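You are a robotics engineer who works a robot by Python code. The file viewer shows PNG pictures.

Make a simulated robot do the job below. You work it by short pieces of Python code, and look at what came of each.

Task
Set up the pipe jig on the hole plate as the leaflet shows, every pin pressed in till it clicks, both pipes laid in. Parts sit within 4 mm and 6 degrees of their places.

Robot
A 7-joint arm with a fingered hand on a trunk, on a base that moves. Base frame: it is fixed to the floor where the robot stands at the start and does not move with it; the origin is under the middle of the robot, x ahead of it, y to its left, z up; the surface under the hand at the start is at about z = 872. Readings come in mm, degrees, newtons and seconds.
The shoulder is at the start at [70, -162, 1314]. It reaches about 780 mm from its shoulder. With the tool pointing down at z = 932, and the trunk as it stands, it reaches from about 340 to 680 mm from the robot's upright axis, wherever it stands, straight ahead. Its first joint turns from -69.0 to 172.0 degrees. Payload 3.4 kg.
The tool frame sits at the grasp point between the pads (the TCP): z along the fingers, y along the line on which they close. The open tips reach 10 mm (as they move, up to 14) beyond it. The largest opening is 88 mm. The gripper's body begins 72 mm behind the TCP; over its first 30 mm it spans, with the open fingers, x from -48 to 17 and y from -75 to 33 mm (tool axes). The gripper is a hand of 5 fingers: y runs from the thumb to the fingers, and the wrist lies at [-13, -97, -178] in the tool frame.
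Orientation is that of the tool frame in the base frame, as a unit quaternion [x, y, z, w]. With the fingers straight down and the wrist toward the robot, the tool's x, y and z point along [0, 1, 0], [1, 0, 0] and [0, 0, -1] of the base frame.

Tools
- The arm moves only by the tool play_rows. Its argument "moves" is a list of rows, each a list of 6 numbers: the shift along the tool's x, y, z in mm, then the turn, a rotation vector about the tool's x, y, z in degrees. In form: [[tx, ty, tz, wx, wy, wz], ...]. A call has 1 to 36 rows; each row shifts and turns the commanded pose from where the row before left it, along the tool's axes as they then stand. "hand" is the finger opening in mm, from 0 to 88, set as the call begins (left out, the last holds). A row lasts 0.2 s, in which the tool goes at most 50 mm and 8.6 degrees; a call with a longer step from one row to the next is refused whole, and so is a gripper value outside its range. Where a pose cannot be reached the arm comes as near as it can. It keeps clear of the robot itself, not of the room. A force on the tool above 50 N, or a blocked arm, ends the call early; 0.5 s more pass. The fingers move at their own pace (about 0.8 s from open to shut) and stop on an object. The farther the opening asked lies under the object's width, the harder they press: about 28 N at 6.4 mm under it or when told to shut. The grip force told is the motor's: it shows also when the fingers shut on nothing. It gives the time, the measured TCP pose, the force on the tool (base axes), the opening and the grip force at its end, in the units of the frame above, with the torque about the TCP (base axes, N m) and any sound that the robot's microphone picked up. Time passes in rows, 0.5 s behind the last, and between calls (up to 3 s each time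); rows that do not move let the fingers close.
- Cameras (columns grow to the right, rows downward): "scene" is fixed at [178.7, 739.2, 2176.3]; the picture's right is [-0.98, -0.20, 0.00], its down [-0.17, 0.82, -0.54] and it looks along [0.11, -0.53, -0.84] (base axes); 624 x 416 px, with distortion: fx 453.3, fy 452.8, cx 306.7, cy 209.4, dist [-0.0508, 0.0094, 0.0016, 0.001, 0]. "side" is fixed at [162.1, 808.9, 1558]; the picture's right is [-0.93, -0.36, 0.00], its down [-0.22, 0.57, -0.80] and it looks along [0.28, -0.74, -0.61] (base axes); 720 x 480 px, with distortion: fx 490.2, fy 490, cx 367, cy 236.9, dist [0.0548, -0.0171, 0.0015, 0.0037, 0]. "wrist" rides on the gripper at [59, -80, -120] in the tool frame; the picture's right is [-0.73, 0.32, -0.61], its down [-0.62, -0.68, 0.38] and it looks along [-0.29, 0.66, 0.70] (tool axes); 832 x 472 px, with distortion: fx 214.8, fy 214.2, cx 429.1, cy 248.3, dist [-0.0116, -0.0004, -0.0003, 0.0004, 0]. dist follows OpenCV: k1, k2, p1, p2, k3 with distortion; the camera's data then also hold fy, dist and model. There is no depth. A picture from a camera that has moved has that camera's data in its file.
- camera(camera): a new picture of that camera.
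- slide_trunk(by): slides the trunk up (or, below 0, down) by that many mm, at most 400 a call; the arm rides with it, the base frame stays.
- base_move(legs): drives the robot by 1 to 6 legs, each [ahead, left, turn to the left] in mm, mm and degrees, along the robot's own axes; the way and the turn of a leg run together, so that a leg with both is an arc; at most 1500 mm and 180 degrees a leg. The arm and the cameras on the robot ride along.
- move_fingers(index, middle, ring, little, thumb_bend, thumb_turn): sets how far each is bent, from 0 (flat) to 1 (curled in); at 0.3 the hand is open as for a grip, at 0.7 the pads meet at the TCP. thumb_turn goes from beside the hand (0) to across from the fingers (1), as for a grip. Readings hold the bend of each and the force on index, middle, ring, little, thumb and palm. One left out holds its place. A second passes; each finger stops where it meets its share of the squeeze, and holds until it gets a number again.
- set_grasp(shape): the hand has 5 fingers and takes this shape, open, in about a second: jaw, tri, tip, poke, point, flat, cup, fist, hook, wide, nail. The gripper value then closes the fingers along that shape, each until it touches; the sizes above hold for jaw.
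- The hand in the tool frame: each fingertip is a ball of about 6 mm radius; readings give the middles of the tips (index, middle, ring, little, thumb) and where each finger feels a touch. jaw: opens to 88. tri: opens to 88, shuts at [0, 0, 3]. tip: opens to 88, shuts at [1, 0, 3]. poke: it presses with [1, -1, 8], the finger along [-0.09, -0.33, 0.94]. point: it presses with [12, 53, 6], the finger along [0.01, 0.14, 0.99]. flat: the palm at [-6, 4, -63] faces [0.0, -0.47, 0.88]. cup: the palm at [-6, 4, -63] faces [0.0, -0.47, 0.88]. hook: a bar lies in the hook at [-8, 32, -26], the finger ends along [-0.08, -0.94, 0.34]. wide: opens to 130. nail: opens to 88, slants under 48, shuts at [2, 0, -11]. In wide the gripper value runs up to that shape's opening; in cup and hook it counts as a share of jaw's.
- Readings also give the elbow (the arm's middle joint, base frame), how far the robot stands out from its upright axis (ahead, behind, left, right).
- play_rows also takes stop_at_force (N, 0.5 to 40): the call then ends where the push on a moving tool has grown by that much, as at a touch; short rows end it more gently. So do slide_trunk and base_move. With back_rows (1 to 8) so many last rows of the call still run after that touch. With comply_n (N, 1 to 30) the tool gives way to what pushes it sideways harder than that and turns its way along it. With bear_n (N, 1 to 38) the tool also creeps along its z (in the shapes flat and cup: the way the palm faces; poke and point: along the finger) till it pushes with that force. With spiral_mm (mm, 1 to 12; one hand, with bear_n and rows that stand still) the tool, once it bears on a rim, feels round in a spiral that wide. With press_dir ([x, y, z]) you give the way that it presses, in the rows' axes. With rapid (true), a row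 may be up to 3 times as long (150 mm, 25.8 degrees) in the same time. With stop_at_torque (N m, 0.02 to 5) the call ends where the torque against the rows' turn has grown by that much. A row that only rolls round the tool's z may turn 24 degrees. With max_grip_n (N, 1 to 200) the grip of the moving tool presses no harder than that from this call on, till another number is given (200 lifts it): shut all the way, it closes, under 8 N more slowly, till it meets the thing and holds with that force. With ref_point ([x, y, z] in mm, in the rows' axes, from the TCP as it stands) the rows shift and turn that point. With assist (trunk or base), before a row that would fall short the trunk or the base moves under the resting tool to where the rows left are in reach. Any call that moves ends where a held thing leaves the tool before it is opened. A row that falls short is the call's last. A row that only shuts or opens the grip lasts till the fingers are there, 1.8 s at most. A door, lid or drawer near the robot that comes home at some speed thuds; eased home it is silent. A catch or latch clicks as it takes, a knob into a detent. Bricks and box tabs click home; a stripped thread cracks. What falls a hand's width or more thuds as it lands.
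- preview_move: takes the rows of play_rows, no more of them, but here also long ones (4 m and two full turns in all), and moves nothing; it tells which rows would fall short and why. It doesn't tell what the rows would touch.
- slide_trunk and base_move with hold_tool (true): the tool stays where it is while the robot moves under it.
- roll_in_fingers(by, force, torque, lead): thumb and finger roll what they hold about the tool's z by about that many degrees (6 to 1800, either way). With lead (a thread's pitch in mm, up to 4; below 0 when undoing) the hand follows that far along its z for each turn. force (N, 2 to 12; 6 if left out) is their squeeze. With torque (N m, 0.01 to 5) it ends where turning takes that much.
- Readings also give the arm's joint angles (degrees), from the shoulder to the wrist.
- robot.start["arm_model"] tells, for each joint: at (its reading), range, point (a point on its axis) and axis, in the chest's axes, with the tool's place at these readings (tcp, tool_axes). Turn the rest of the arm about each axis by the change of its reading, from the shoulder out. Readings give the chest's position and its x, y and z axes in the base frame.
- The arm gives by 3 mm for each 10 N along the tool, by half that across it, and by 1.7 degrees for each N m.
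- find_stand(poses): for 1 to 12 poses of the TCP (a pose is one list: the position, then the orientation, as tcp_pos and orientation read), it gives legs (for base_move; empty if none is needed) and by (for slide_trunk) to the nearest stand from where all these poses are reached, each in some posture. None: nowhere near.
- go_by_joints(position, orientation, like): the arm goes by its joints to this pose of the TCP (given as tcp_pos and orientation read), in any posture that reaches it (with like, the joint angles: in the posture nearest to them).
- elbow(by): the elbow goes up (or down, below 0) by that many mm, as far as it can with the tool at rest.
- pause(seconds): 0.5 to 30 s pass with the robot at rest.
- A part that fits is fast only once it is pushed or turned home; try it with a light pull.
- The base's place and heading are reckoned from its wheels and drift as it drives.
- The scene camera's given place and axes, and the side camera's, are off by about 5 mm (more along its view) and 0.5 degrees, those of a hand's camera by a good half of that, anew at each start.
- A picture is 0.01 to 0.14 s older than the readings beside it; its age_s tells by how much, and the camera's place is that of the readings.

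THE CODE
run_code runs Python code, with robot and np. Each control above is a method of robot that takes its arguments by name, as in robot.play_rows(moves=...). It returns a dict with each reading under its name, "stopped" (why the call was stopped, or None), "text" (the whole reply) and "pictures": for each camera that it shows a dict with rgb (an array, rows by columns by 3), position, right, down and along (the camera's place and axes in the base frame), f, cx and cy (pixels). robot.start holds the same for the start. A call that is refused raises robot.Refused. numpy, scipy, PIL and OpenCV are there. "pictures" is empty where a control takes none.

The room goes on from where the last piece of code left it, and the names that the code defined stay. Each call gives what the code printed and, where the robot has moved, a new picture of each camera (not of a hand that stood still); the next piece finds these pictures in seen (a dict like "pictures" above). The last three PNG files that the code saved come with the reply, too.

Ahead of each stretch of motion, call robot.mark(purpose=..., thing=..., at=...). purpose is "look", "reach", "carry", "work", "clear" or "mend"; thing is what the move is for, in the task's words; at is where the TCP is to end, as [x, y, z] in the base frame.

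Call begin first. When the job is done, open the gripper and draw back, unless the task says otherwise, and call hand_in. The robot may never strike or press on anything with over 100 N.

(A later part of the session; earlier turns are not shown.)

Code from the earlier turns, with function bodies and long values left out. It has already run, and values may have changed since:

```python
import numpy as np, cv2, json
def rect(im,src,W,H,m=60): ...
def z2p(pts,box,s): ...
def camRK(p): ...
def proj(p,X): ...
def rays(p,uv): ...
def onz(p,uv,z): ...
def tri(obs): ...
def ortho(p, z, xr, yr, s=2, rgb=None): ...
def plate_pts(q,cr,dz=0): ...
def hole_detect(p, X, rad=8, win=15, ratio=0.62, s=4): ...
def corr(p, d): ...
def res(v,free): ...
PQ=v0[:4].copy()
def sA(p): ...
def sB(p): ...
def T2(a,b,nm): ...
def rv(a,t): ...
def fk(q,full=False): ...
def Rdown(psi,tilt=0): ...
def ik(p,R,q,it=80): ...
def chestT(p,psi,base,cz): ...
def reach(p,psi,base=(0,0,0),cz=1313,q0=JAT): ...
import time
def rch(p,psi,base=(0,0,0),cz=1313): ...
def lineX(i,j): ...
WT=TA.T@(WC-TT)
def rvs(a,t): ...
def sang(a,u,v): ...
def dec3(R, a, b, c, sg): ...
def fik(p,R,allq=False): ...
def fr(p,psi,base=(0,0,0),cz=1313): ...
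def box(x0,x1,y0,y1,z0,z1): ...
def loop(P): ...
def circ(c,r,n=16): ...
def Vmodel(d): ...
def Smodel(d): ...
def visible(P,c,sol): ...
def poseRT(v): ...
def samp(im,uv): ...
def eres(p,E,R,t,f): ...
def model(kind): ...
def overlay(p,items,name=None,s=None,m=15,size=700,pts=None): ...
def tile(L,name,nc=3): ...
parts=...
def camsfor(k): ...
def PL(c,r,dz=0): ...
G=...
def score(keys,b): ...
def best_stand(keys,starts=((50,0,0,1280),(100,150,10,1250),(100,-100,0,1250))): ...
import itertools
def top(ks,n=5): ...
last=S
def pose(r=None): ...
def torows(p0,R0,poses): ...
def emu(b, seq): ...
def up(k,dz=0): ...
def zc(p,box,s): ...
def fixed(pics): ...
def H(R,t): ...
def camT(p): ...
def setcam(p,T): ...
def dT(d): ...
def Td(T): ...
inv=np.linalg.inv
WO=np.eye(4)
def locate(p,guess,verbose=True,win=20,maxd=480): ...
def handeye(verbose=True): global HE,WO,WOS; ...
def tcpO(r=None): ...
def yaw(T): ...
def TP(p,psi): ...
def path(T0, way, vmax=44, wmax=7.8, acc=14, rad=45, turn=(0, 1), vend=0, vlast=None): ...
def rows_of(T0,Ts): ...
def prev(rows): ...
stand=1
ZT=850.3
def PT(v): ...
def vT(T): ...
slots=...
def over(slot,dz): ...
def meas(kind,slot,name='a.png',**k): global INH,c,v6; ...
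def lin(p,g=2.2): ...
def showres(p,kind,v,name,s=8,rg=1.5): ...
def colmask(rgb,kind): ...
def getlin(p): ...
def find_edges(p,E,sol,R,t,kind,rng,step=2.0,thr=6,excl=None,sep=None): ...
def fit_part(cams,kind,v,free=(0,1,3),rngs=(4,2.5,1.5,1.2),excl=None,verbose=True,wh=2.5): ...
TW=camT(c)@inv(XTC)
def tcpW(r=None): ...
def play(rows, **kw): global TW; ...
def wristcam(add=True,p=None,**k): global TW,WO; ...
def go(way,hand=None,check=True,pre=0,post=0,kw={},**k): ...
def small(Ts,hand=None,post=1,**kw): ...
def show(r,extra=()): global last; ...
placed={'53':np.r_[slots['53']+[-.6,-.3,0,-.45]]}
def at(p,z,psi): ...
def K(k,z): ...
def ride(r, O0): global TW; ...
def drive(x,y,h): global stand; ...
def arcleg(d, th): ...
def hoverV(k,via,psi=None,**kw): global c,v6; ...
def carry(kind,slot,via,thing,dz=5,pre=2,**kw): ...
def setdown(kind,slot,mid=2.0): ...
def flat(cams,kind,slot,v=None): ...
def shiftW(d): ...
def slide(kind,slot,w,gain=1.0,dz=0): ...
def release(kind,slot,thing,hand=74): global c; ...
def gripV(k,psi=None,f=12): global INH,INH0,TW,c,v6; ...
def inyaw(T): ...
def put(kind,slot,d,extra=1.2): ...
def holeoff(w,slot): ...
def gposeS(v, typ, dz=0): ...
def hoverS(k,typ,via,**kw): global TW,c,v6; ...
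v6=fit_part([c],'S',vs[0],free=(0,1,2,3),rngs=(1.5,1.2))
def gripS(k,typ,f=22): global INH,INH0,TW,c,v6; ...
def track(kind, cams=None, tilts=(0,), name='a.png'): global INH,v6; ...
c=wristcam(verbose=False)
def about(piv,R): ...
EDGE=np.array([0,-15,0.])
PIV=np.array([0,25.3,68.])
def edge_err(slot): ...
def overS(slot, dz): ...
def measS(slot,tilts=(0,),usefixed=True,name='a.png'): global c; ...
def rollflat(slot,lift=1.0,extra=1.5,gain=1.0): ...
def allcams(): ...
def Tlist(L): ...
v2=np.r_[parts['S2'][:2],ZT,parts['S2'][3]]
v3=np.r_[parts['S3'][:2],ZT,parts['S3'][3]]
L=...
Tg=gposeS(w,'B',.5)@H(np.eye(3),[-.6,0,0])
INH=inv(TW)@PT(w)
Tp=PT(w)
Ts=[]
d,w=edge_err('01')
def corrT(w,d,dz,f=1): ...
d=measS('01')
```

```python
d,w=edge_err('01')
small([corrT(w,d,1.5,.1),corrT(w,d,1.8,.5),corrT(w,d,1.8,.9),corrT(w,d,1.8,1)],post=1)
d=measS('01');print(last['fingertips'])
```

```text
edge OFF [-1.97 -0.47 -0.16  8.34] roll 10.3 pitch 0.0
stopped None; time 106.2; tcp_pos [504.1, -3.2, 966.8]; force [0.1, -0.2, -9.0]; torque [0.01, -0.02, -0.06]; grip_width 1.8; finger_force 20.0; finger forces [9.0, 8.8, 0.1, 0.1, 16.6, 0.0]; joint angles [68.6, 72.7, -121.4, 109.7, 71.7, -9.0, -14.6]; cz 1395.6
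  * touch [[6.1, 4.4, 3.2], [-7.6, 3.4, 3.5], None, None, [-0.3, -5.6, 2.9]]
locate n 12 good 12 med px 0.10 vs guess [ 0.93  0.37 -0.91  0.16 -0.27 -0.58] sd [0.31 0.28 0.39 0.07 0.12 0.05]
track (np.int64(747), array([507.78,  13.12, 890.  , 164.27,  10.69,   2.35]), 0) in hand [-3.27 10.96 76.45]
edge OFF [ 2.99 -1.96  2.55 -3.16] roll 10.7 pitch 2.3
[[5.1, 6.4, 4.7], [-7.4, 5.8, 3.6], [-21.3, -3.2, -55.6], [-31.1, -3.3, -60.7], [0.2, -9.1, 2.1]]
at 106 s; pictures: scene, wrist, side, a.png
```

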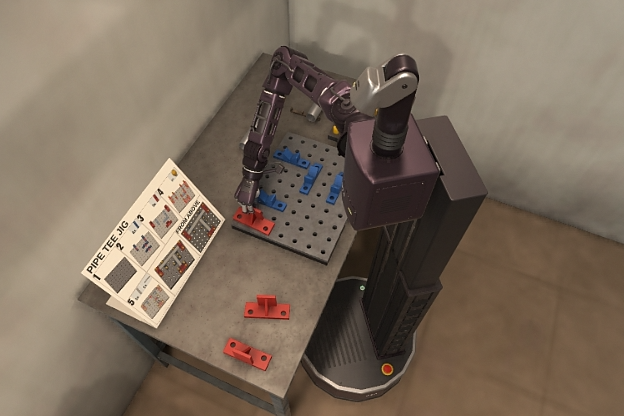

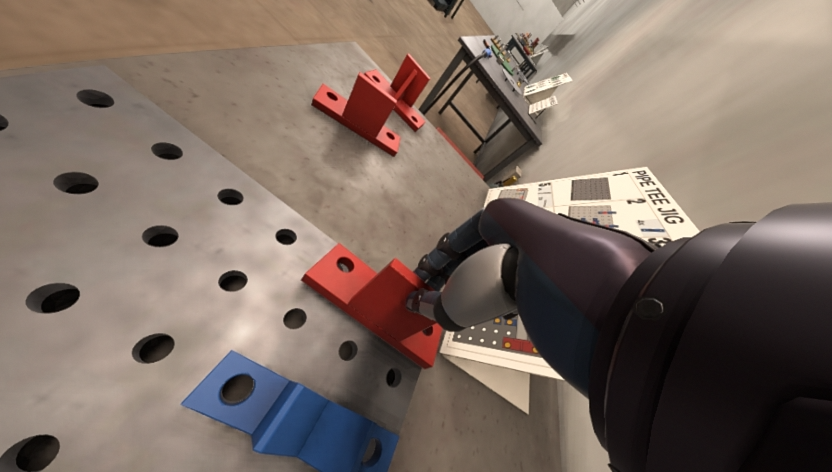

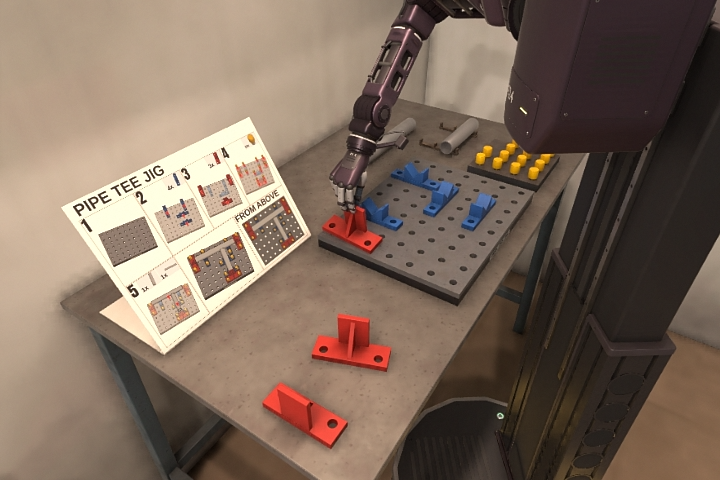

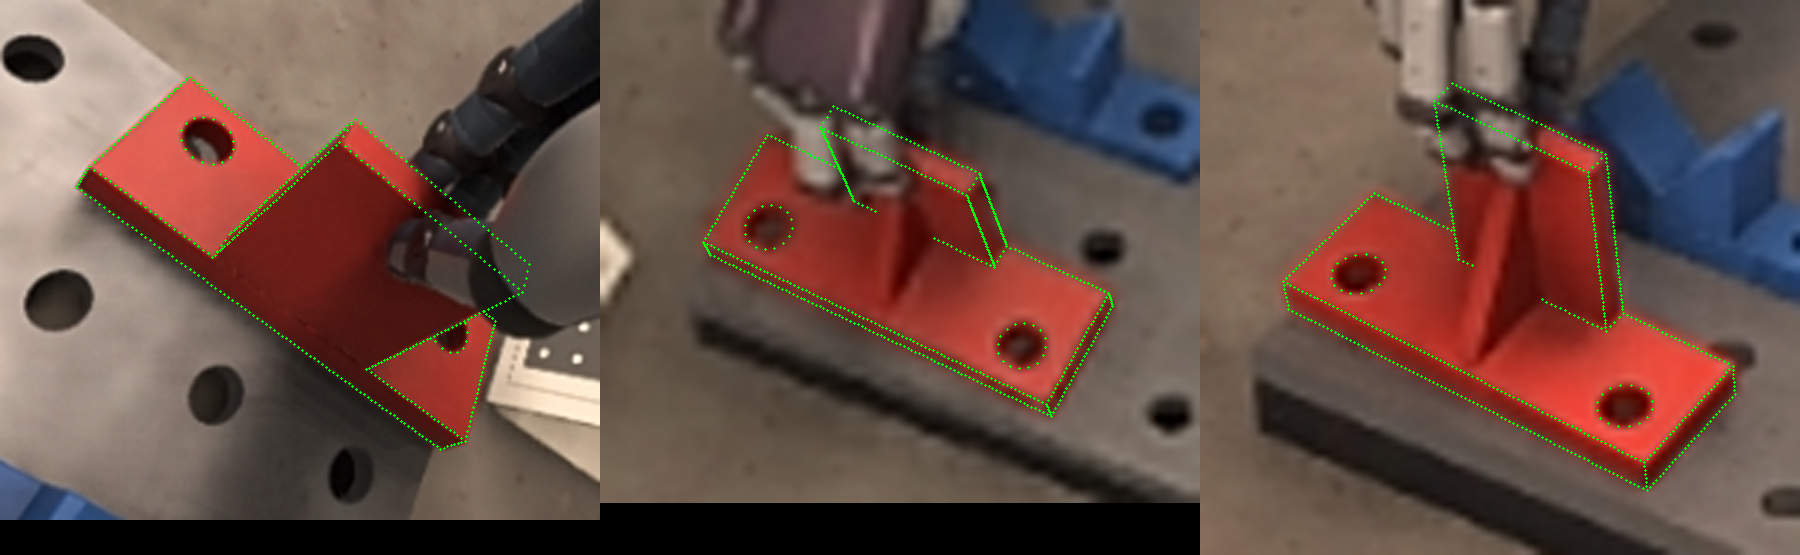

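```python
show(robot.pause(seconds=0.8))
d=measS('01');print(last['fingertips'])
```

```text
stopped None; time 107.0; tcp_pos [504.3, -3.1, 966.7]; force [0.9, -0.1, -9.2]; torque [0.0, 0.05, -0.03]; grip_width 1.8; finger_force 20.0; finger forces [9.1, 8.9, 0.1, 0.1, 16.6, 0.0]; joint angles [68.6, 72.7, -121.4, 109.6, 71.8, -8.9, -14.8]; cz 1395.6
  * mean force [-0.13, -0.15, -8.34]
  * touch [[4.8, 3.7, 2.8], [-7.7, 1.9, 2.9], None, None, [-0.1, -6.1, 2.8]]
locate n 12 good 12 med px 0.09 vs guess [ 0.16  0.06  0.11  0.03  0.03 -0.01] sd [0.32 0.27 0.37 0.07 0.12 0.04]
track (np.int64(732), array([508.36,  13.71, 890.05, 164.06,  10.28,   2.58]), 0) in hand [-3.5  11.44 76.47]
edge OFF [ 3.57 -1.35  2.71 -3.34] roll 10.3 pitch 2.6
[[5.1, 6.4, 4.7], [-7.4, 5.8, 3.6], [-21.3, -3.2, -55.6], [-31.1, -3.3, -60.7], [0.2, -9.1, 2.1]]
at 107 s; pictures: scene, wrist, side, a.png
```

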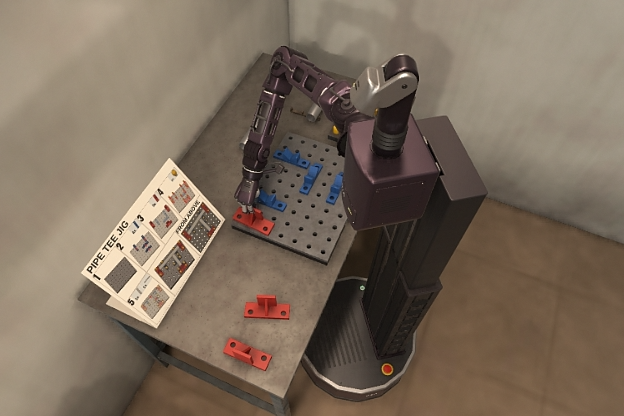

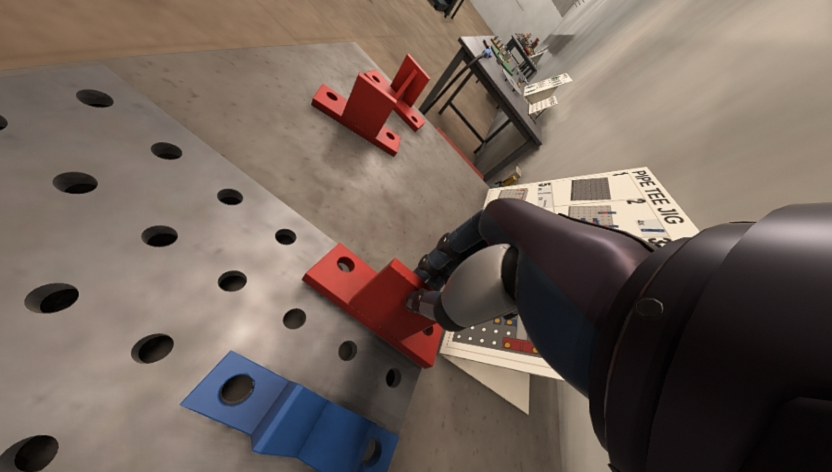

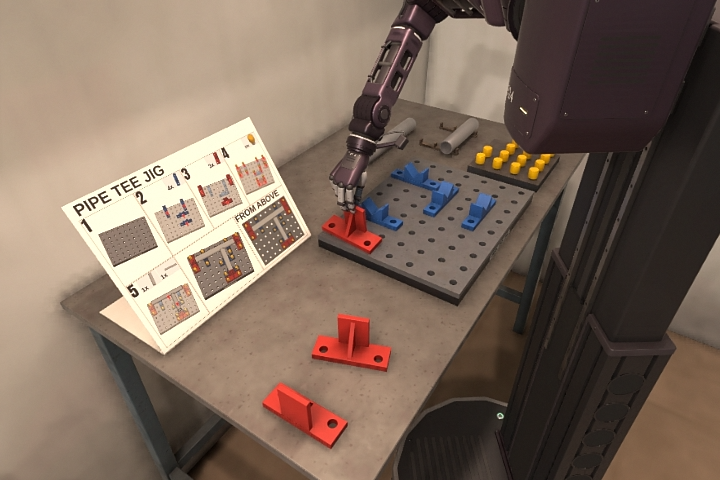

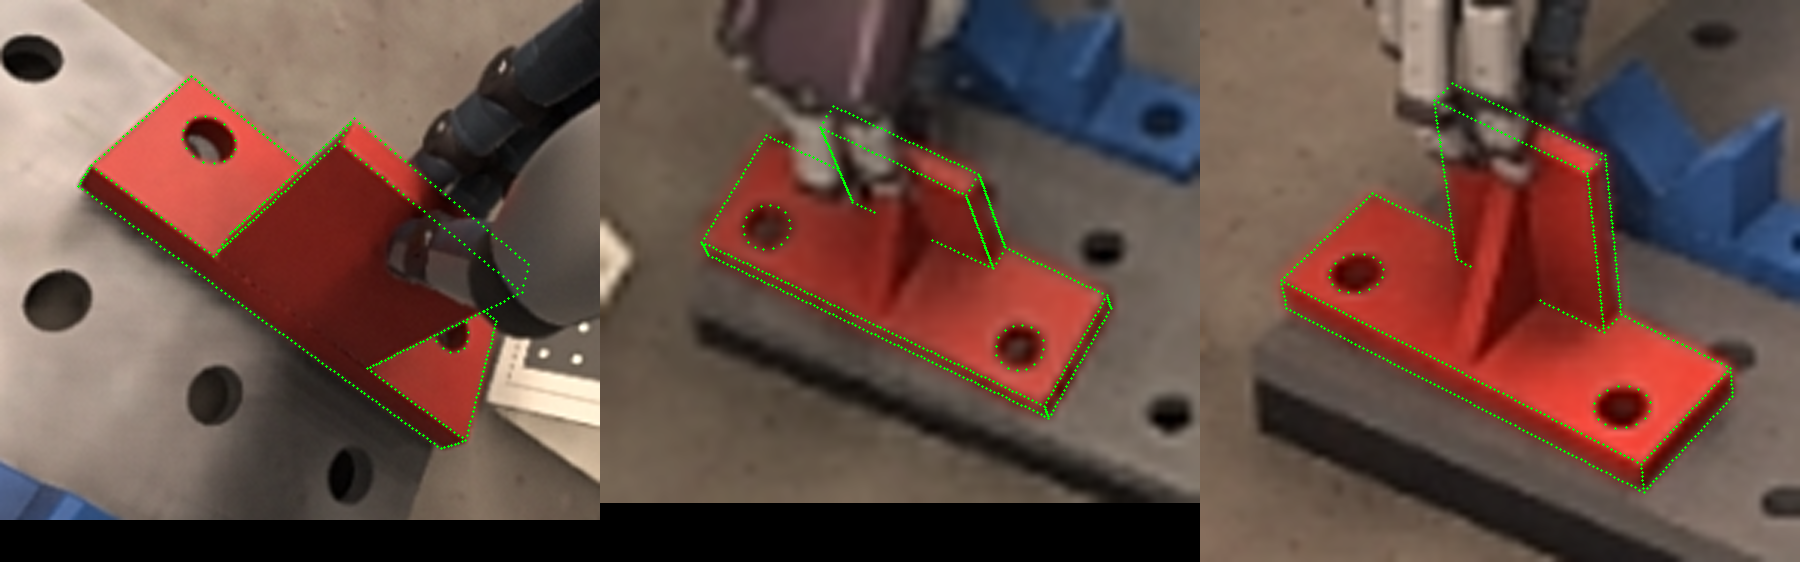

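```python
def land(slot,lift=1.5,extra=2.0):
    T=PT(v6);ex=T[:3,0];hd=np.degrees(np.arctan2(ex[1],ex[0]));pit=np.degrees(np.arcsin(-ex[2]))
    rol=np.degrees(np.arctan2(T[2,1],T[2,2]))
    cor=np.array([68*np.clip(pit/.6,-1,1),-15,0,1]);goal=(PT(slots[slot])@cor)[:3]
    dy=(slots[slot][3]-hd+180)%360-180
    def T_(dz,fp,fr,fy=1):
        R=rv([0,0,1],np.radians(hd+dy))@rv([0,1,0],np.radians(pit*(1-fp)))@rv([1,0,0],np.radians(rol*(1-fr)))
        piv=goal+[0,0,dz-extra*max(fr,fp*.2)**.5]+R@(PIV-cor[:3]);piv0=(T@np.r_[PIV,1])[:3]
        return H(np.eye(3),piv-piv0)@about(piv0,rv([0,0,1],np.radians(dy)))@TW
    h=(T@cor)[2]-PQ[2];print('land: turn %.1f corner off'%-dy,(T@cor)[:3]-goal)
    top=max(lift,h*.7)
    Ts=[T_(top,0,0),T_(lift,0,0),T_(-.4,0,0),T_(-.4,.7,.05),T_(-.4,1,.2)]+[T_(-.4,1,f) for f in(.45,.7,.9,1)]
    small(Ts,post=1)
    return measS(slot,tilts=(0,-5,-10))
d=land('01');print(last['fingertips'])
```

```text
land: turn -3.3 corner off [ 5.43  2.27 -0.3 ]
stopped None; time 109.4; tcp_pos [500.6, -14.7, 960.3]; force [0.0, -0.8, -3.9]; torque [0.04, 0.01, 0.04]; grip_width 1.5; finger_force 19.9; finger forces [8.2, 9.6, 0.0, 0.0, 18.1, 0.0]; joint angles [65.9, 73.4, -119.7, 107.2, 98.1, -8.9, -44.7]; cz 1395.6
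  * touch [[5.9, 2.1, 3.4], [-7.8, 3.4, 2.3], None, None, [0.8, -6.8, 1.8]]
locate n 12 good 12 med px 0.12 vs guess [ 1.45 -1.91 -2.31 -0.02  0.34  0.42] sd [0.34 0.28 0.32 0.07 0.12 0.04]
track (np.int64(281), array([501.35,   2.4 , 883.6 , 167.77,   9.25,   1.8 ]), 0) in hand [ 0.21 10.55 75.46]
edge OFF [ -3.45 -12.6   -3.48   0.2 ] roll 9.3 pitch 1.8
[[6.2, 4.6, 4.3], [-7.1, 6.3, 2.9], [-21.3, -3.2, -55.6], [-31.1, -3.3, -60.7], [-0.5, -9.9, 0.7]]
at 109 s; pictures: scene, wrist, side, a.png
```

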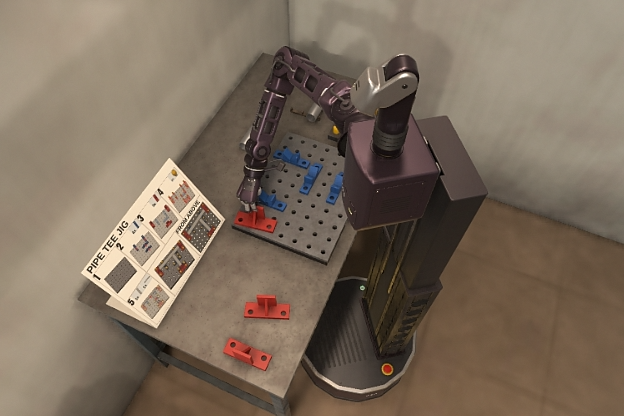

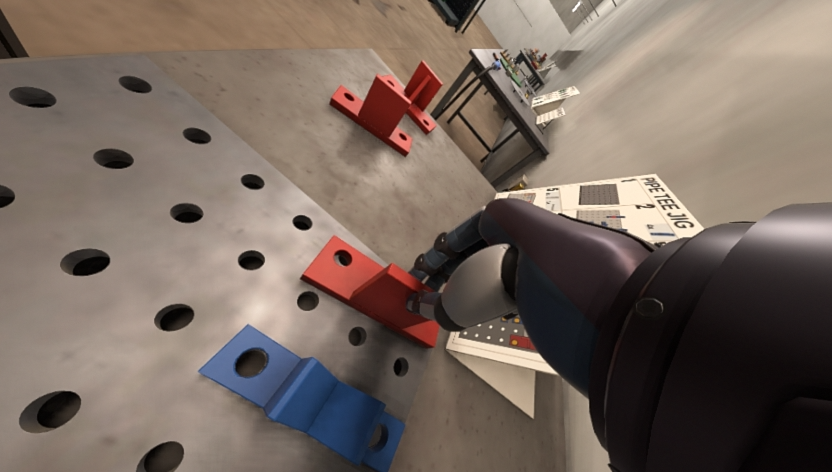

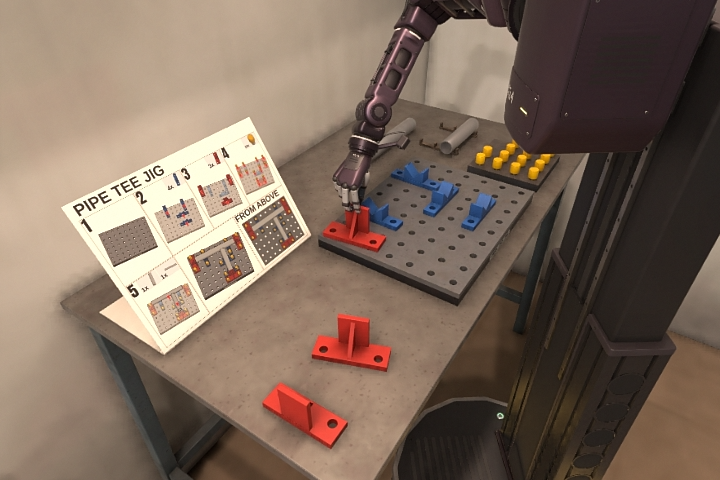

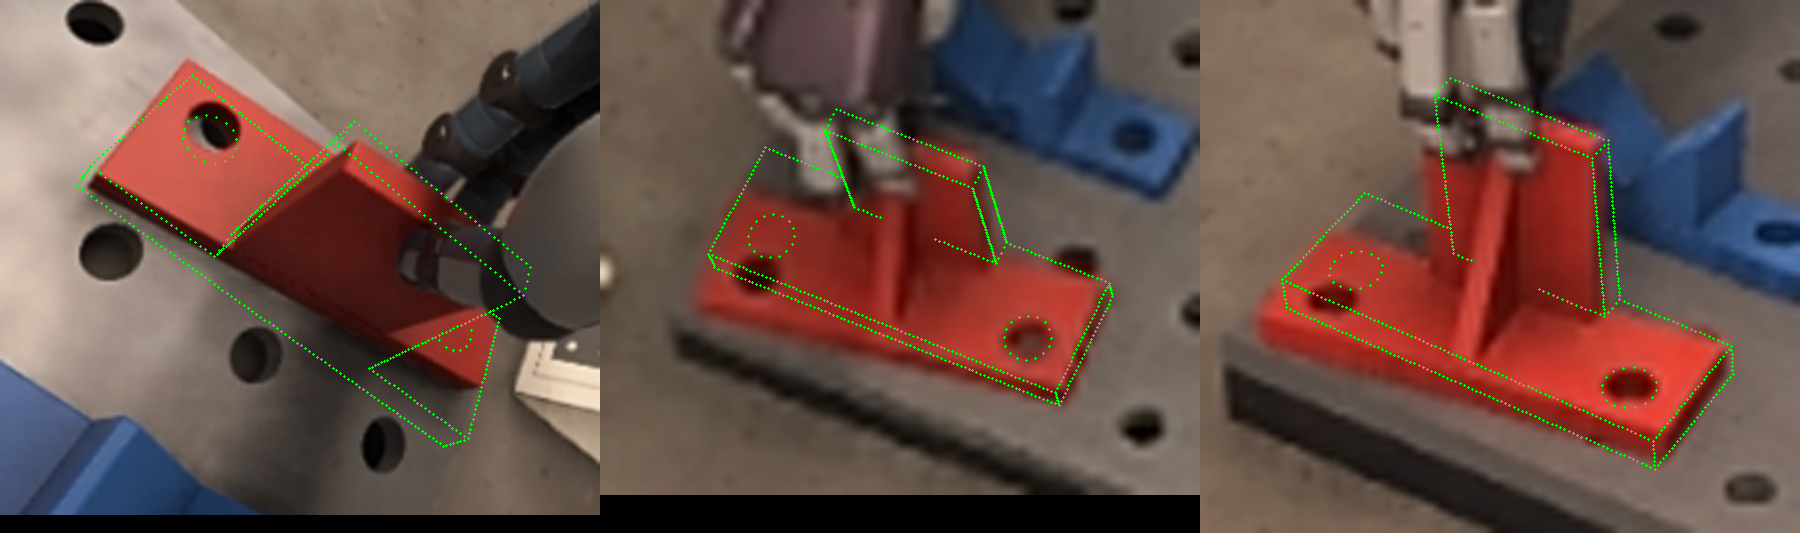

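```python
def scorefit(cams,kind,w):
    E,sol=model(kind);sc=0
    for p in cams:
        f=find_edges(p,E,sol,*poseRT(w),kind,1.2)
        if len(f[0]): sc+=(np.abs(eres(p,E,*poseRT(w),f))<.5).sum()
    return sc
def track(kind,cams,tilts=(0,5,10),yaws=(-8,0,8),name='a.png'):
    global INH,v6
    best=None;piv=(TW@[0,0,3,1])[:3];y0=vT(TW@INH0)[3]
    for a in tilts:
      for y in yaws:
        R=rv([0,0,1],np.radians(y0+y))@rv([1,0,0],np.radians(a));T=H(R,piv-R@(PIV+[0,0,1.5]))
        w=fit_part(cams,kind,vT(T),free=range(6),rngs=(6,4,2.5,1.5,1.2),verbose=False);sc=scorefit(cams,kind,w)
        if best is None or sc>best[0]: best=(sc,w,a,y)
    v6=best[1];INH=inv(TW)@PT(v6);print('track',best,'in hand',INH[:3,3],'inyaw %.1f'%((v6[3]-y0+180)%360-180))
    if name: tile([overlay(p,[(model(kind),v6)],size=600,m=(25 if p['f']<300 else 10)) for p in cams],name)
track('S',allcams());edge_err('01')
```

```text
track (np.int64(874), array([500.83,  13.52, 884.65, 175.8 ,   1.74,  -0.18]), 0, 0) in hand [ 2.37 21.47 74.47] inyaw 4.3
edge OFF [-4.   -1.28 -0.48  7.94] roll 1.7 pitch -0.2
at 109 s; pictures: a.png
```

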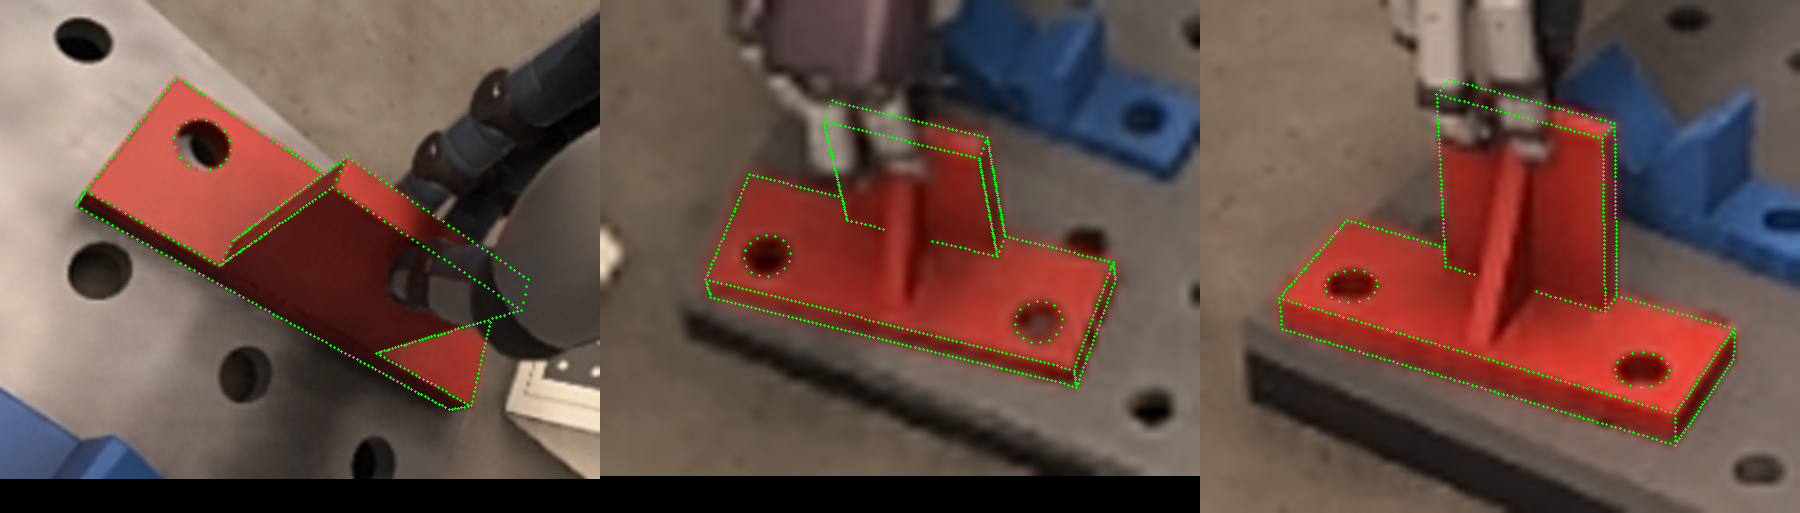

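```python
def gposeE(v,psi,dz=0,zg=70.5):
    # across the upright's two edges
    p=(PT(np.r_[v[:3],v[3]])@[0,25.4,zg+dz,1])[:3]
    a=v[3]+180*np.round((psi-v[3])/180)
    return TP(p,a)@H(np.eye(3),[.2,.7,0])
w=np.r_[v6[:2],PQ[2],v6[3]]
L=[shiftW([0,0,8]),gposeE(w,0,12),gposeE(w,0),gposeE(slots['01'],0,10),gposeE(slots['01'],0,40),gposeE(v2,0,60),gposeE(v2,0),gposeE(v2,0,80),TP([320,40,1000],45),gposeE(slots['56'],80,50),gposeE(slots['56'],80),gposeE(slots['56'],80,45),TP([330,100,1000],40),gposeE(v3,0,50),gposeE(v3,0)]
print(prev(Tlist(L)))
for T in L:
    O=inv(WO)@T;print(T[:3,3],round(yaw(T)),fr(O[:3,3],yaw(O),last['robot x, y, heading'],1398))
```

```text
row 6, 8, 9, 10, 11, 12, 13, 14, 15 (row 6: the arm would meet the robot's body; short by 94.0 mm and 7.0 degrees; no clear posture reaches the last pose from here; it does with the base 0.0 mm ahead and 100.0 to the left; it does with the tool turned by [25.0, 17.0, 0.0] degrees about the base axes; with assist the robot looks for a place from which the rows are in reach)
[500.45  -8.4  967.03] 82 (np.float64(36.95283980733669), array([  50.94,   75.18, -100.45,  107.05,   94.36,  -14.79,  -43.99]))
[499.69 -11.66 967.17] -4 (np.float64(7.0622770440738805), array([-21.06,  26.01,  -5.09, 125.39,  -4.62, -73.94,  48.39]))
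[499.69 -11.66 955.17] -4 (np.float64(9.6281293145354), array([-21.33,  24.42,  -4.79, 123.01,  -5.59, -71.37,  47.52]))
[500.22  -9.99 965.17] -12 (np.float64(1.7263161125723059), array([-18.77,  25.57,  -8.42, 124.61,  -9.48, -79.27,  57.1 ]))
[500.22  -9.99 995.17] -12 (np.float64(0.535827292803134), array([  83.19,   53.17, -145.12,  130.26,   12.42,  -80.46,  145.06]))
[395.37 268.52 980.8 ] 9 (np.float64(1.565988579111206), array([  85.21,  -10.7 , -141.71,  110.24,   43.3 ,  -79.43,  158.58]))
[395.37 268.52 920.8 ] 9 (np.float64(10.647274894007893), array([-10.62, -11.42, -33.98,  98.81, -42.55, -70.35,  49.12]))
[ 395.37  268.52 1000.8 ] 9 (np.float64(4.187956491824309), array([  91.06,  -13.49, -142.81,  113.53,   47.03,  -76.73,  162.01]))
[ 320.   40. 1000.] 45 (np.float64(-9.598653373750182), None)
[ 232.63 -181.66 1005.17] 78 (np.float64(21.44887899761551), array([   4.74,   98.9 , -114.09,  122.55, -111.  ,  -37.  ,  129.83]))
[ 232.63 -181.66  955.17] 78 (np.float64(0.6297900752801837), array([ -65.37,   10.18,   42.82,  113.71,   86.61,  -71.7 , -105.01]))
[ 232.63 -181.66 1000.17] 78 (np.float64(22.26844472438239), array([   5.62,   97.98, -114.8 ,  121.73, -110.6 ,  -36.98,  129.71]))
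[ 330.  100. 1000.] 40 (np.float64(-0.6015124206408586), None)
[420.45 443.09 970.8 ] -11 (np.float64(-5.6422015810191795), array([  57.63,  -28.64, -107.46,   40.76,   37.2 ,  -85.45,  120.04]))
[420.45 443.09 920.8 ] -11 (np.float64(-6.833148766542536), None)
at 109 s; pictures: scene, wrist, side
```

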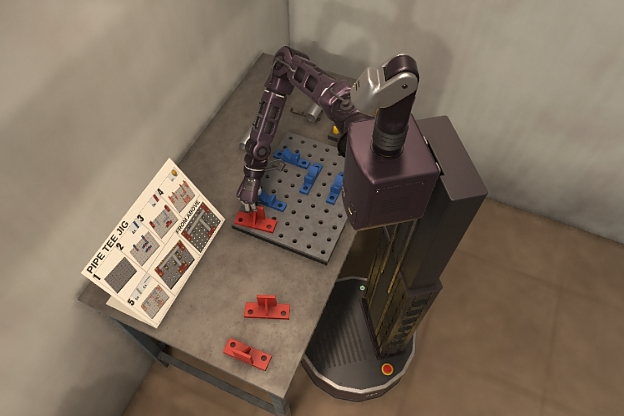

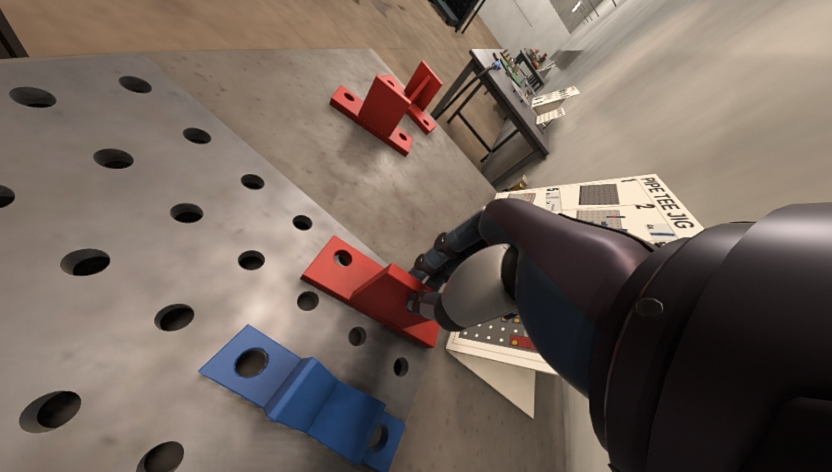

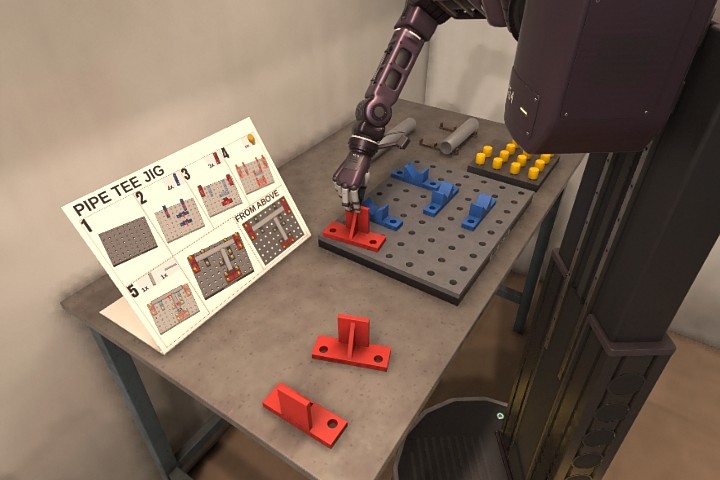

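```python
def gg(T): return (T[:3,3],yaw(T))
G.update({'01E':gg(gposeE(slots['01'],0)),'S2E':gg(gposeE(v2,0)),'S3E':gg(gposeE(v3,0)),'56E':gg(gposeE(slots['56'],80)),'81E':gg(gposeE(slots['81'],0)),'S2F':gg(gposeE(v2,180)),'S3F':gg(gposeE(v3,180)),'81F':gg(gposeE(slots['81'],180)),'01F':gg(gposeE(slots['01'],180))})
def bodyclear(p,psi,b):
    # rough: wrist and hand camera keep 70 mm from the chest box
    pp,R=chestT(p,psi,b[:3],b[3]);m=1e9
    for q in (pp+R@WT,):
        d=np.maximum(np.abs(q-[30,0,-10])-[100,115,145],0);m=min(m,np.linalg.norm(d))
    return m
grid=list(itertools.product((-150,-100,-50,0,50,100),(-100,0,80,160,240,320),(-36,-24,-12,0,12,24,36,48),(1260,1330,1400)))
keys=['01E','S2E','S3E','56E','81E','S2F','S3F','81F','01F']
t=time.time();TAB=np.array([[min(min(fr(np.array(G[k][0])+[0,0,dz],G[k][1],b[:3],b[3])[0],bodyclear(np.array(G[k][0])+[0,0,dz],G[k][1],b)-75) for dz in(0,60)) for k in keys] for b in grid]);print(time.time()-t)
top(['S2E','56E']);top(['01E','S2E','56E']);top(['S3E','81E']);top(['S2E','56E','S3E']);top(['S2E','56E','S3E','81E']);top(['S3F','56E']);top(['S2E','S3E'])
```

```text
21.26564860343933
['S2E', '56E']
   (-150, 160, 12, 1400) 26 {'01E': 29, 'S2E': 26, 'S3E': -70, '56E': 29, '81E': -15, 'S2F': -101, 'S3F': -191, '81F': -163, '01F': -126}
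   (-150, 160, 0, 1330) 23 {'01E': 30, 'S2E': 23, 'S3E': -73, '56E': 25, '81E': 1, 'S2F': -107, 'S3F': -201, '81F': -157, '01F': -131}
   (-150, 160, 12, 1330) 23 {'01E': 29, 'S2E': 23, 'S3E': -41, '56E': 25, '81E': 8, 'S2F': -73, 'S3F': -166, '81F': -140, '01F': -102}
   (-150, 160, 0, 1260) 23 {'01E': 29, 'S2E': 23, 'S3E': -51, '56E': 23, '81E': 14, 'S2F': -86, 'S3F': -183, '81F': -141, '01F': -115}
   (-150, 80, 12, 1330) 22 {'01E': 27, 'S2E': 22, 'S3E': -99, '56E': 33, '81E': 37, 'S2F': -111, 'S3F': -214, '81F': -101, '01F': -102}
['01E', 'S2E', '56E']
   (-150, 160, 12, 1400) 26 {'01E': 29, 'S2E': 26, 'S3E': -70, '56E': 29, '81E': -15, 'S2F': -101, 'S3F': -191, '81F': -163, '01F': -126}
   (-150, 160, 0, 1330) 23 {'01E': 30, 'S2E': 23, 'S3E': -73, '56E': 25, '81E': 1, 'S2F': -107, 'S3F': -201, '81F': -157, '01F': -131}
   (-150, 160, 12, 1330) 23 {'01E': 29, 'S2E': 23, 'S3E': -41, '56E': 25, '81E': 8, 'S2F': -73, 'S3F': -166, '81F': -140, '01F': -102}
   (-150, 160, 0, 1260) 23 {'01E': 29, 'S2E': 23, 'S3E': -51, '56E': 23, '81E': 14, 'S2F': -86, 'S3F': -183, '81F': -141, '01F': -115}
   (-150, 80, 12, 1330) 22 {'01E': 27, 'S2E': 22, 'S3E': -99, '56E': 33, '81E': 37, 'S2F': -111, 'S3F': -214, '81F': -101, '01F': -102}
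['S3E', '81E']
   (-150, 160, 36, 1260) 13 {'01E': 30, 'S2E': 13, 'S3E': 13, '56E': 14, '81E': 16, 'S2F': -9, 'S3F': -79, '81F': -118, '01F': -43}
   (-100, 160, 24, 1330) 12 {'01E': 24, 'S2E': 12, 'S3E': 12, '56E': 16, '81E': 26, 'S2F': -10, 'S3F': -95, '81F': -95, '01F': -31}
   (-100, 80, 48, 1330) 12 {'01E': 30, 'S2E': 9, 'S3E': 12, '56E': 10, '81E': 31, 'S2F': 2, 'S3F': -80, '81F': -58, '01F': -11}
   (-150, 80, 48, 1260) 11 {'01E': 35, 'S2E': 12, 'S3E': 11, '56E': 9, '81E': 33, 'S2F': -12, 'S3F': -95, '81F': -78, '01F': -24}
   (-100, 160, 36, 1330) 11 {'01E': 32, 'S2E': 10, 'S3E': 11, '56E': 13, '81E': 20, 'S2F': 3, 'S3F': -62, '81F': -98, '01F': -19}
['S2E', '56E', 'S3E']
   (-150, 160, 36, 1330) 15 {'01E': 30, 'S2E': 15, 'S3E': 15, '56E': 15, '81E': 3, 'S2F': -11, 'S3F': -100, '81F': -134, '01F': -62}
   (-150, 240, 12, 1260) 13 {'01E': 28, 'S2E': 21, 'S3E': 13, '56E': 13, '81E': -23, 'S2F': -20, 'S3F': -104, '81F': -171, '01F': -94}
   (-150, 160, 36, 1260) 13 {'01E': 30, 'S2E': 13, 'S3E': 13, '56E': 14, '81E': 16, 'S2F': -9, 'S3F': -79, '81F': -118, '01F': -43}
   (-100, 240, 12, 1260) 12 {'01E': 25, 'S2E': 16, 'S3E': 12, '56E': 14, '81E': 4, 'S2F': -6, 'S3F': -63, '81F': -133, '01F': -46}
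   (-100, 160, 24, 1330) 12 {'01E': 24, 'S2E': 12, 'S3E': 12, '56E': 16, '81E': 26, 'S2F': -10, 'S3F': -95, '81F': -95, '01F': -31}
['S2E', '56E', 'S3E', '81E']
   (-150, 160, 36, 1260) 13 {'01E': 30, 'S2E': 13, 'S3E': 13, '56E': 14, '81E': 16, 'S2F': -9, 'S3F': -79, '81F': -118, '01F': -43}
   (-100, 160, 24, 1330) 12 {'01E': 24, 'S2E': 12, 'S3E': 12, '56E': 16, '81E': 26, 'S2F': -10, 'S3F': -95, '81F': -95, '01F': -31}
   (-100, 160, 24, 1260) 11 {'01E': 22, 'S2E': 11, 'S3E': 11, '56E': 20, '81E': 39, 'S2F': -4, 'S3F': -74, '81F': -78, '01F': -12}
   (-100, 160, 36, 1330) 10 {'01E': 32, 'S2E': 10, 'S3E': 11, '56E': 13, '81E': 20, 'S2F': 3, 'S3F': -62, '81F': -98, '01F': -19}
   (-150, 160, 24, 1260) 10 {'01E': 21, 'S2E': 18, 'S3E': 10, '56E': 18, '81E': 21, 'S2F': -17, 'S3F': -112, '81F': -116, '01F': -60}
['S3F', '56E']
   (100, 160, 24, 1260) 17 {'01E': -43, 'S2E': -3, 'S3E': 0, '56E': 19, '81E': 23, 'S2F': 21, 'S3F': 17, '81F': 5, '01F': 12}
   (100, 160, 24, 1330) 16 {'01E': -8, 'S2E': -4, 'S3E': -1, '56E': 22, '81E': 24, 'S2F': 22, 'S3F': 16, '81F': 6, '01F': 12}
   (100, 240, 12, 1330) 16 {'01E': 6, 'S2E': -6, 'S3E': -1, '56E': 16, '81E': 38, 'S2F': 17, 'S3F': 17, '81F': -21, '01F': 10}
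   (100, 320, 0, 1330) 12 {'01E': 18, 'S2E': -4, 'S3E': -2, '56E': 12, '81E': 4, 'S2F': 14, 'S3F': 15, '81F': -86, '01F': 4}
   (100, 240, 12, 1260) 11 {'01E': 0, 'S2E': -34, 'S3E': 0, '56E': 11, '81E': 28, 'S2F': 16, 'S3F': 19, '81F': -11, '01F': 9}
['S2E', 'S3E']
   (-150, 320, 12, 1330) 18 {'01E': 29, 'S2E': 27, 'S3E': 18, '56E': -3, '81E': -102, 'S2F': -22, 'S3F': -89, '81F': -237, '01F': -129}
   (-150, 240, 24, 1330) 17 {'01E': 37, 'S2E': 19, 'S3E': 17, '56E': 8, '81E': -44, 'S2F': -12, 'S3F': -91, '81F': -181, '01F': -91}
   (-150, 320, 12, 1260) 17 {'01E': 34, 'S2E': 23, 'S3E': 17, '56E': -1, '81E': -85, 'S2F': -18, 'S3F': -68, '81F': -223, '01F': -113}
   (-150, 320, 24, 1400) 17 {'01E': 18, 'S2E': 31, 'S3E': 17, '56E': -32, '81E': -130, 'S2F': -26, 'S3F': -86, '81F': -255, '01F': -136}
   (-150, 320, 48, 1400) 16 {'01E': 18, 'S2E': 33, 'S3E': 16, '56E': -70, '81E': -164, 'S2F': 0, 'S3F': -37, '81F': -277, '01F': -128}
at 109 s; pictures: none, as the robot has not moved
```

```python
def sq(T,dz=0): return (T[:3,3]+[0,0,dz],yaw(T))
E1=gposeE(slots['01'],0);E2=gposeE(v2,0);E3=gposeE(v3,0);E56=gposeE(slots['56'],80);E81=gposeE(slots['81'],0)
s1=[sq(E1,30),sq(E1),sq(E1,35),sq(E2,65),sq(E2),sq(E2,105),(np.array([310,40,1025]),45),sq(E56,50),sq(E56),sq(E56,45),(np.array([330,120,1000]),35),sq(E3,60),sq(E3),sq(E3,110),(np.array([400,100,1050]),-12),sq(E81,70),sq(E81)]
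for b in [(-120,160,24,1330),(-120,160,28,1320),(-110,170,24,1310),(-130,150,32,1310)]:
    print(b,[int(fr(p,psi,b[:3],b[3])[0]) for p,psi in s1])
    print('   ',prev(torows(*pose(),emu(b,s1))))
```

```text
(-120, 160, 24, 1330) [27, 32, 27, 16, 19, 14, 11, 26, 16, 27, 13, 13, 6, 13, 8, 32, 19]
    row 17 (row 17: joint 5 at its end (1 is at the shoulder); short by 15.0 mm and 0.0 degrees; another posture of the arm reaches the last pose; with assist the robot looks for a place from which the rows are in reach)
(-120, 160, 28, 1320) [27, 33, 27, 16, 17, 12, 9, 23, 17, 24, 10, 14, 15, 11, 13, 32, 20]
    None
(-110, 170, 24, 1310) [26, 30, 26, 15, 16, 12, 8, 25, 19, 25, 8, 13, 14, 11, 11, 34, 23]
    None
(-130, 150, 32, 1310) [27, 32, 27, 13, 16, 13, 9, 19, 19, 20, 9, 15, 16, 11, 16, 33, 21]
    None
at 109 s; pictures: scene, wrist, side
```

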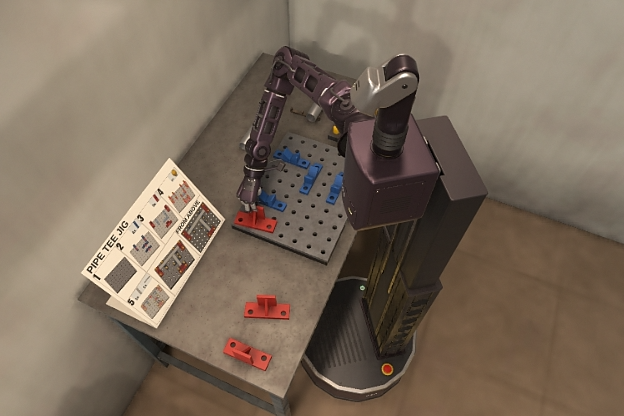

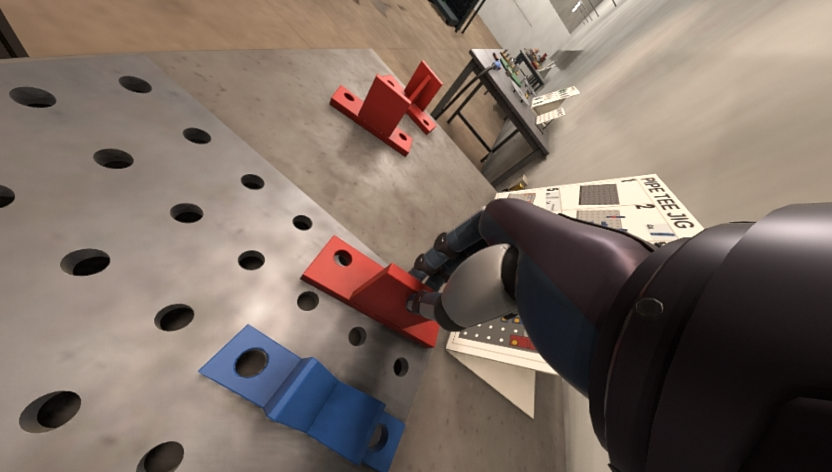

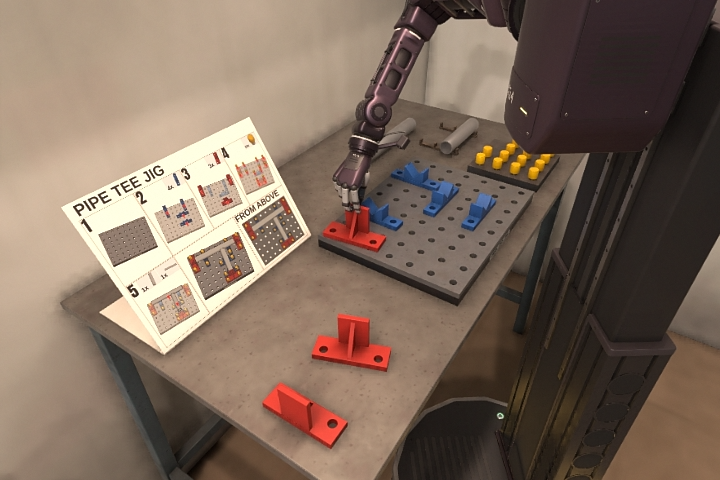

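```python
def drive(x,y,h,hold=False):
    global stand
    X,Y,Hd=last['robot x, y, heading'];a=np.radians(Hd);d=rv([0,0,1],a).T@[x-X,y-Y,0];th=np.radians(h-Hd)
    l=d[:2] if abs(th)<1e-2 else arcleg(d,th)
    kw={'hold_tool':True} if hold else {}
    r=robot.base_move(legs=[[float(l[0]),float(l[1]),float(h-Hd)]],**kw)
    stand+=1;ride(r,None);return r
robot.mark(purpose='mend',thing='end stop',at=E1[:3,3].round().tolist())
play([[0]*6]*2,hand=74)
go([TW[:3,3]+[0,0,30],TP(TW[:3,3]+[-1,-2,48],35)],turn=(.3,1),rad=10)
drive(-120,160,28,hold=True)
ride(robot.slide_trunk(by=-78,hold_tool=True),None)
c=wristcam()
cs=allcams();best=None
for y in(-6,-3,0,3,6):
    w=fit_part(cs,'S',np.r_[v6[:2],PQ[2],v6[3]+y],rngs=(5,3,2,1.5,1.2),verbose=False);sc=scorefit(cs,'S',w)
    if best is None or sc>best[0]: best=(sc,w)
w=flat(cs,'S','01',best[1]);print(TW[:3,3],yaw(TW))
tile([overlay(p,[(model('S'),w)],size=600,m=15) for p in cs],'a.png')
```

```text
stopped None; time 112.0; tcp_pos [499.6, -14.6, 960.7]; force [0.0, 0.1, 0.3]; torque [0.01, 0.02, 0.0]; grip_width 72.6; finger_force 0.2; finger forces [0.0, 0.0, 0.0, 0.1, 0.0, 0.0]; joint angles [66.3, 73.3, -120.3, 107.4, 96.4, -8.7, -42.9]; cz 1395.7
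  * mean force [-0.08, -0.49, -1.19]
stopped None; time 114.3; tcp_pos [499.6, -15.0, 1007.5]; force [-0.2, 0.7, 0.1]; torque [-0.01, 0.02, 0.03]; grip_width 72.6; finger_force 0.1; finger forces [0.0, 0.1, 0.0, 0.0, 0.0, 0.0]; joint angles [31.9, 79.7, -81.4, 129.7, 5.7, -43.9, 75.5]; cz 1395.7
rows 10 W [ 499.46  -10.4  1007.03] yaw 35.00
stopped None; time 119.5; tcp_pos [499.8, -19.4, 1006.3]; force [0.2, 0.0, 0.2]; torque [0.04, 0.02, -0.02]; grip_width 72.6; finger_force 0.1; finger forces [0.0, 0.1, 0.1, 0.1, 0.0, 0.0]; joint angles [51.4, 76.1, -85.7, 79.3, 91.2, -18.9, -6.3]; robot x, y, heading [-119.3, 161.4, 28.0]; cz 1396.2
stopped None; time 121.4; tcp_pos [499.3, -19.3, 1006.5]; force [-0.4, 0.2, 0.9]; torque [-0.04, 0.02, -0.02]; grip_width 72.6; finger_force 0.2; finger forces [0.0, 0.0, 0.0, 0.0, 0.1, 0.0]; joint angles [60.5, 83.8, -83.6, 89.4, 87.0, -30.2, -0.4]; robot x, y, heading [-119.3, 161.4, 28.0]; cz 1316.6
locate n 7 good 7 med px 0.12 vs guess [-0.75 -2.9   1.85  0.44  0.03 -0.19] sd [0.53 1.05 0.87 0.25 0.19 0.15]
01 flat OFF [-3.59  0.58  0.    3.25] holes [array([-3.07,  3.37]), array([-4.11, -2.21])]
[ 500.02   -9.55 1006.3 ] 35.413488392007146
at 121 s; pictures: scene, wrist, side, a.png
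```

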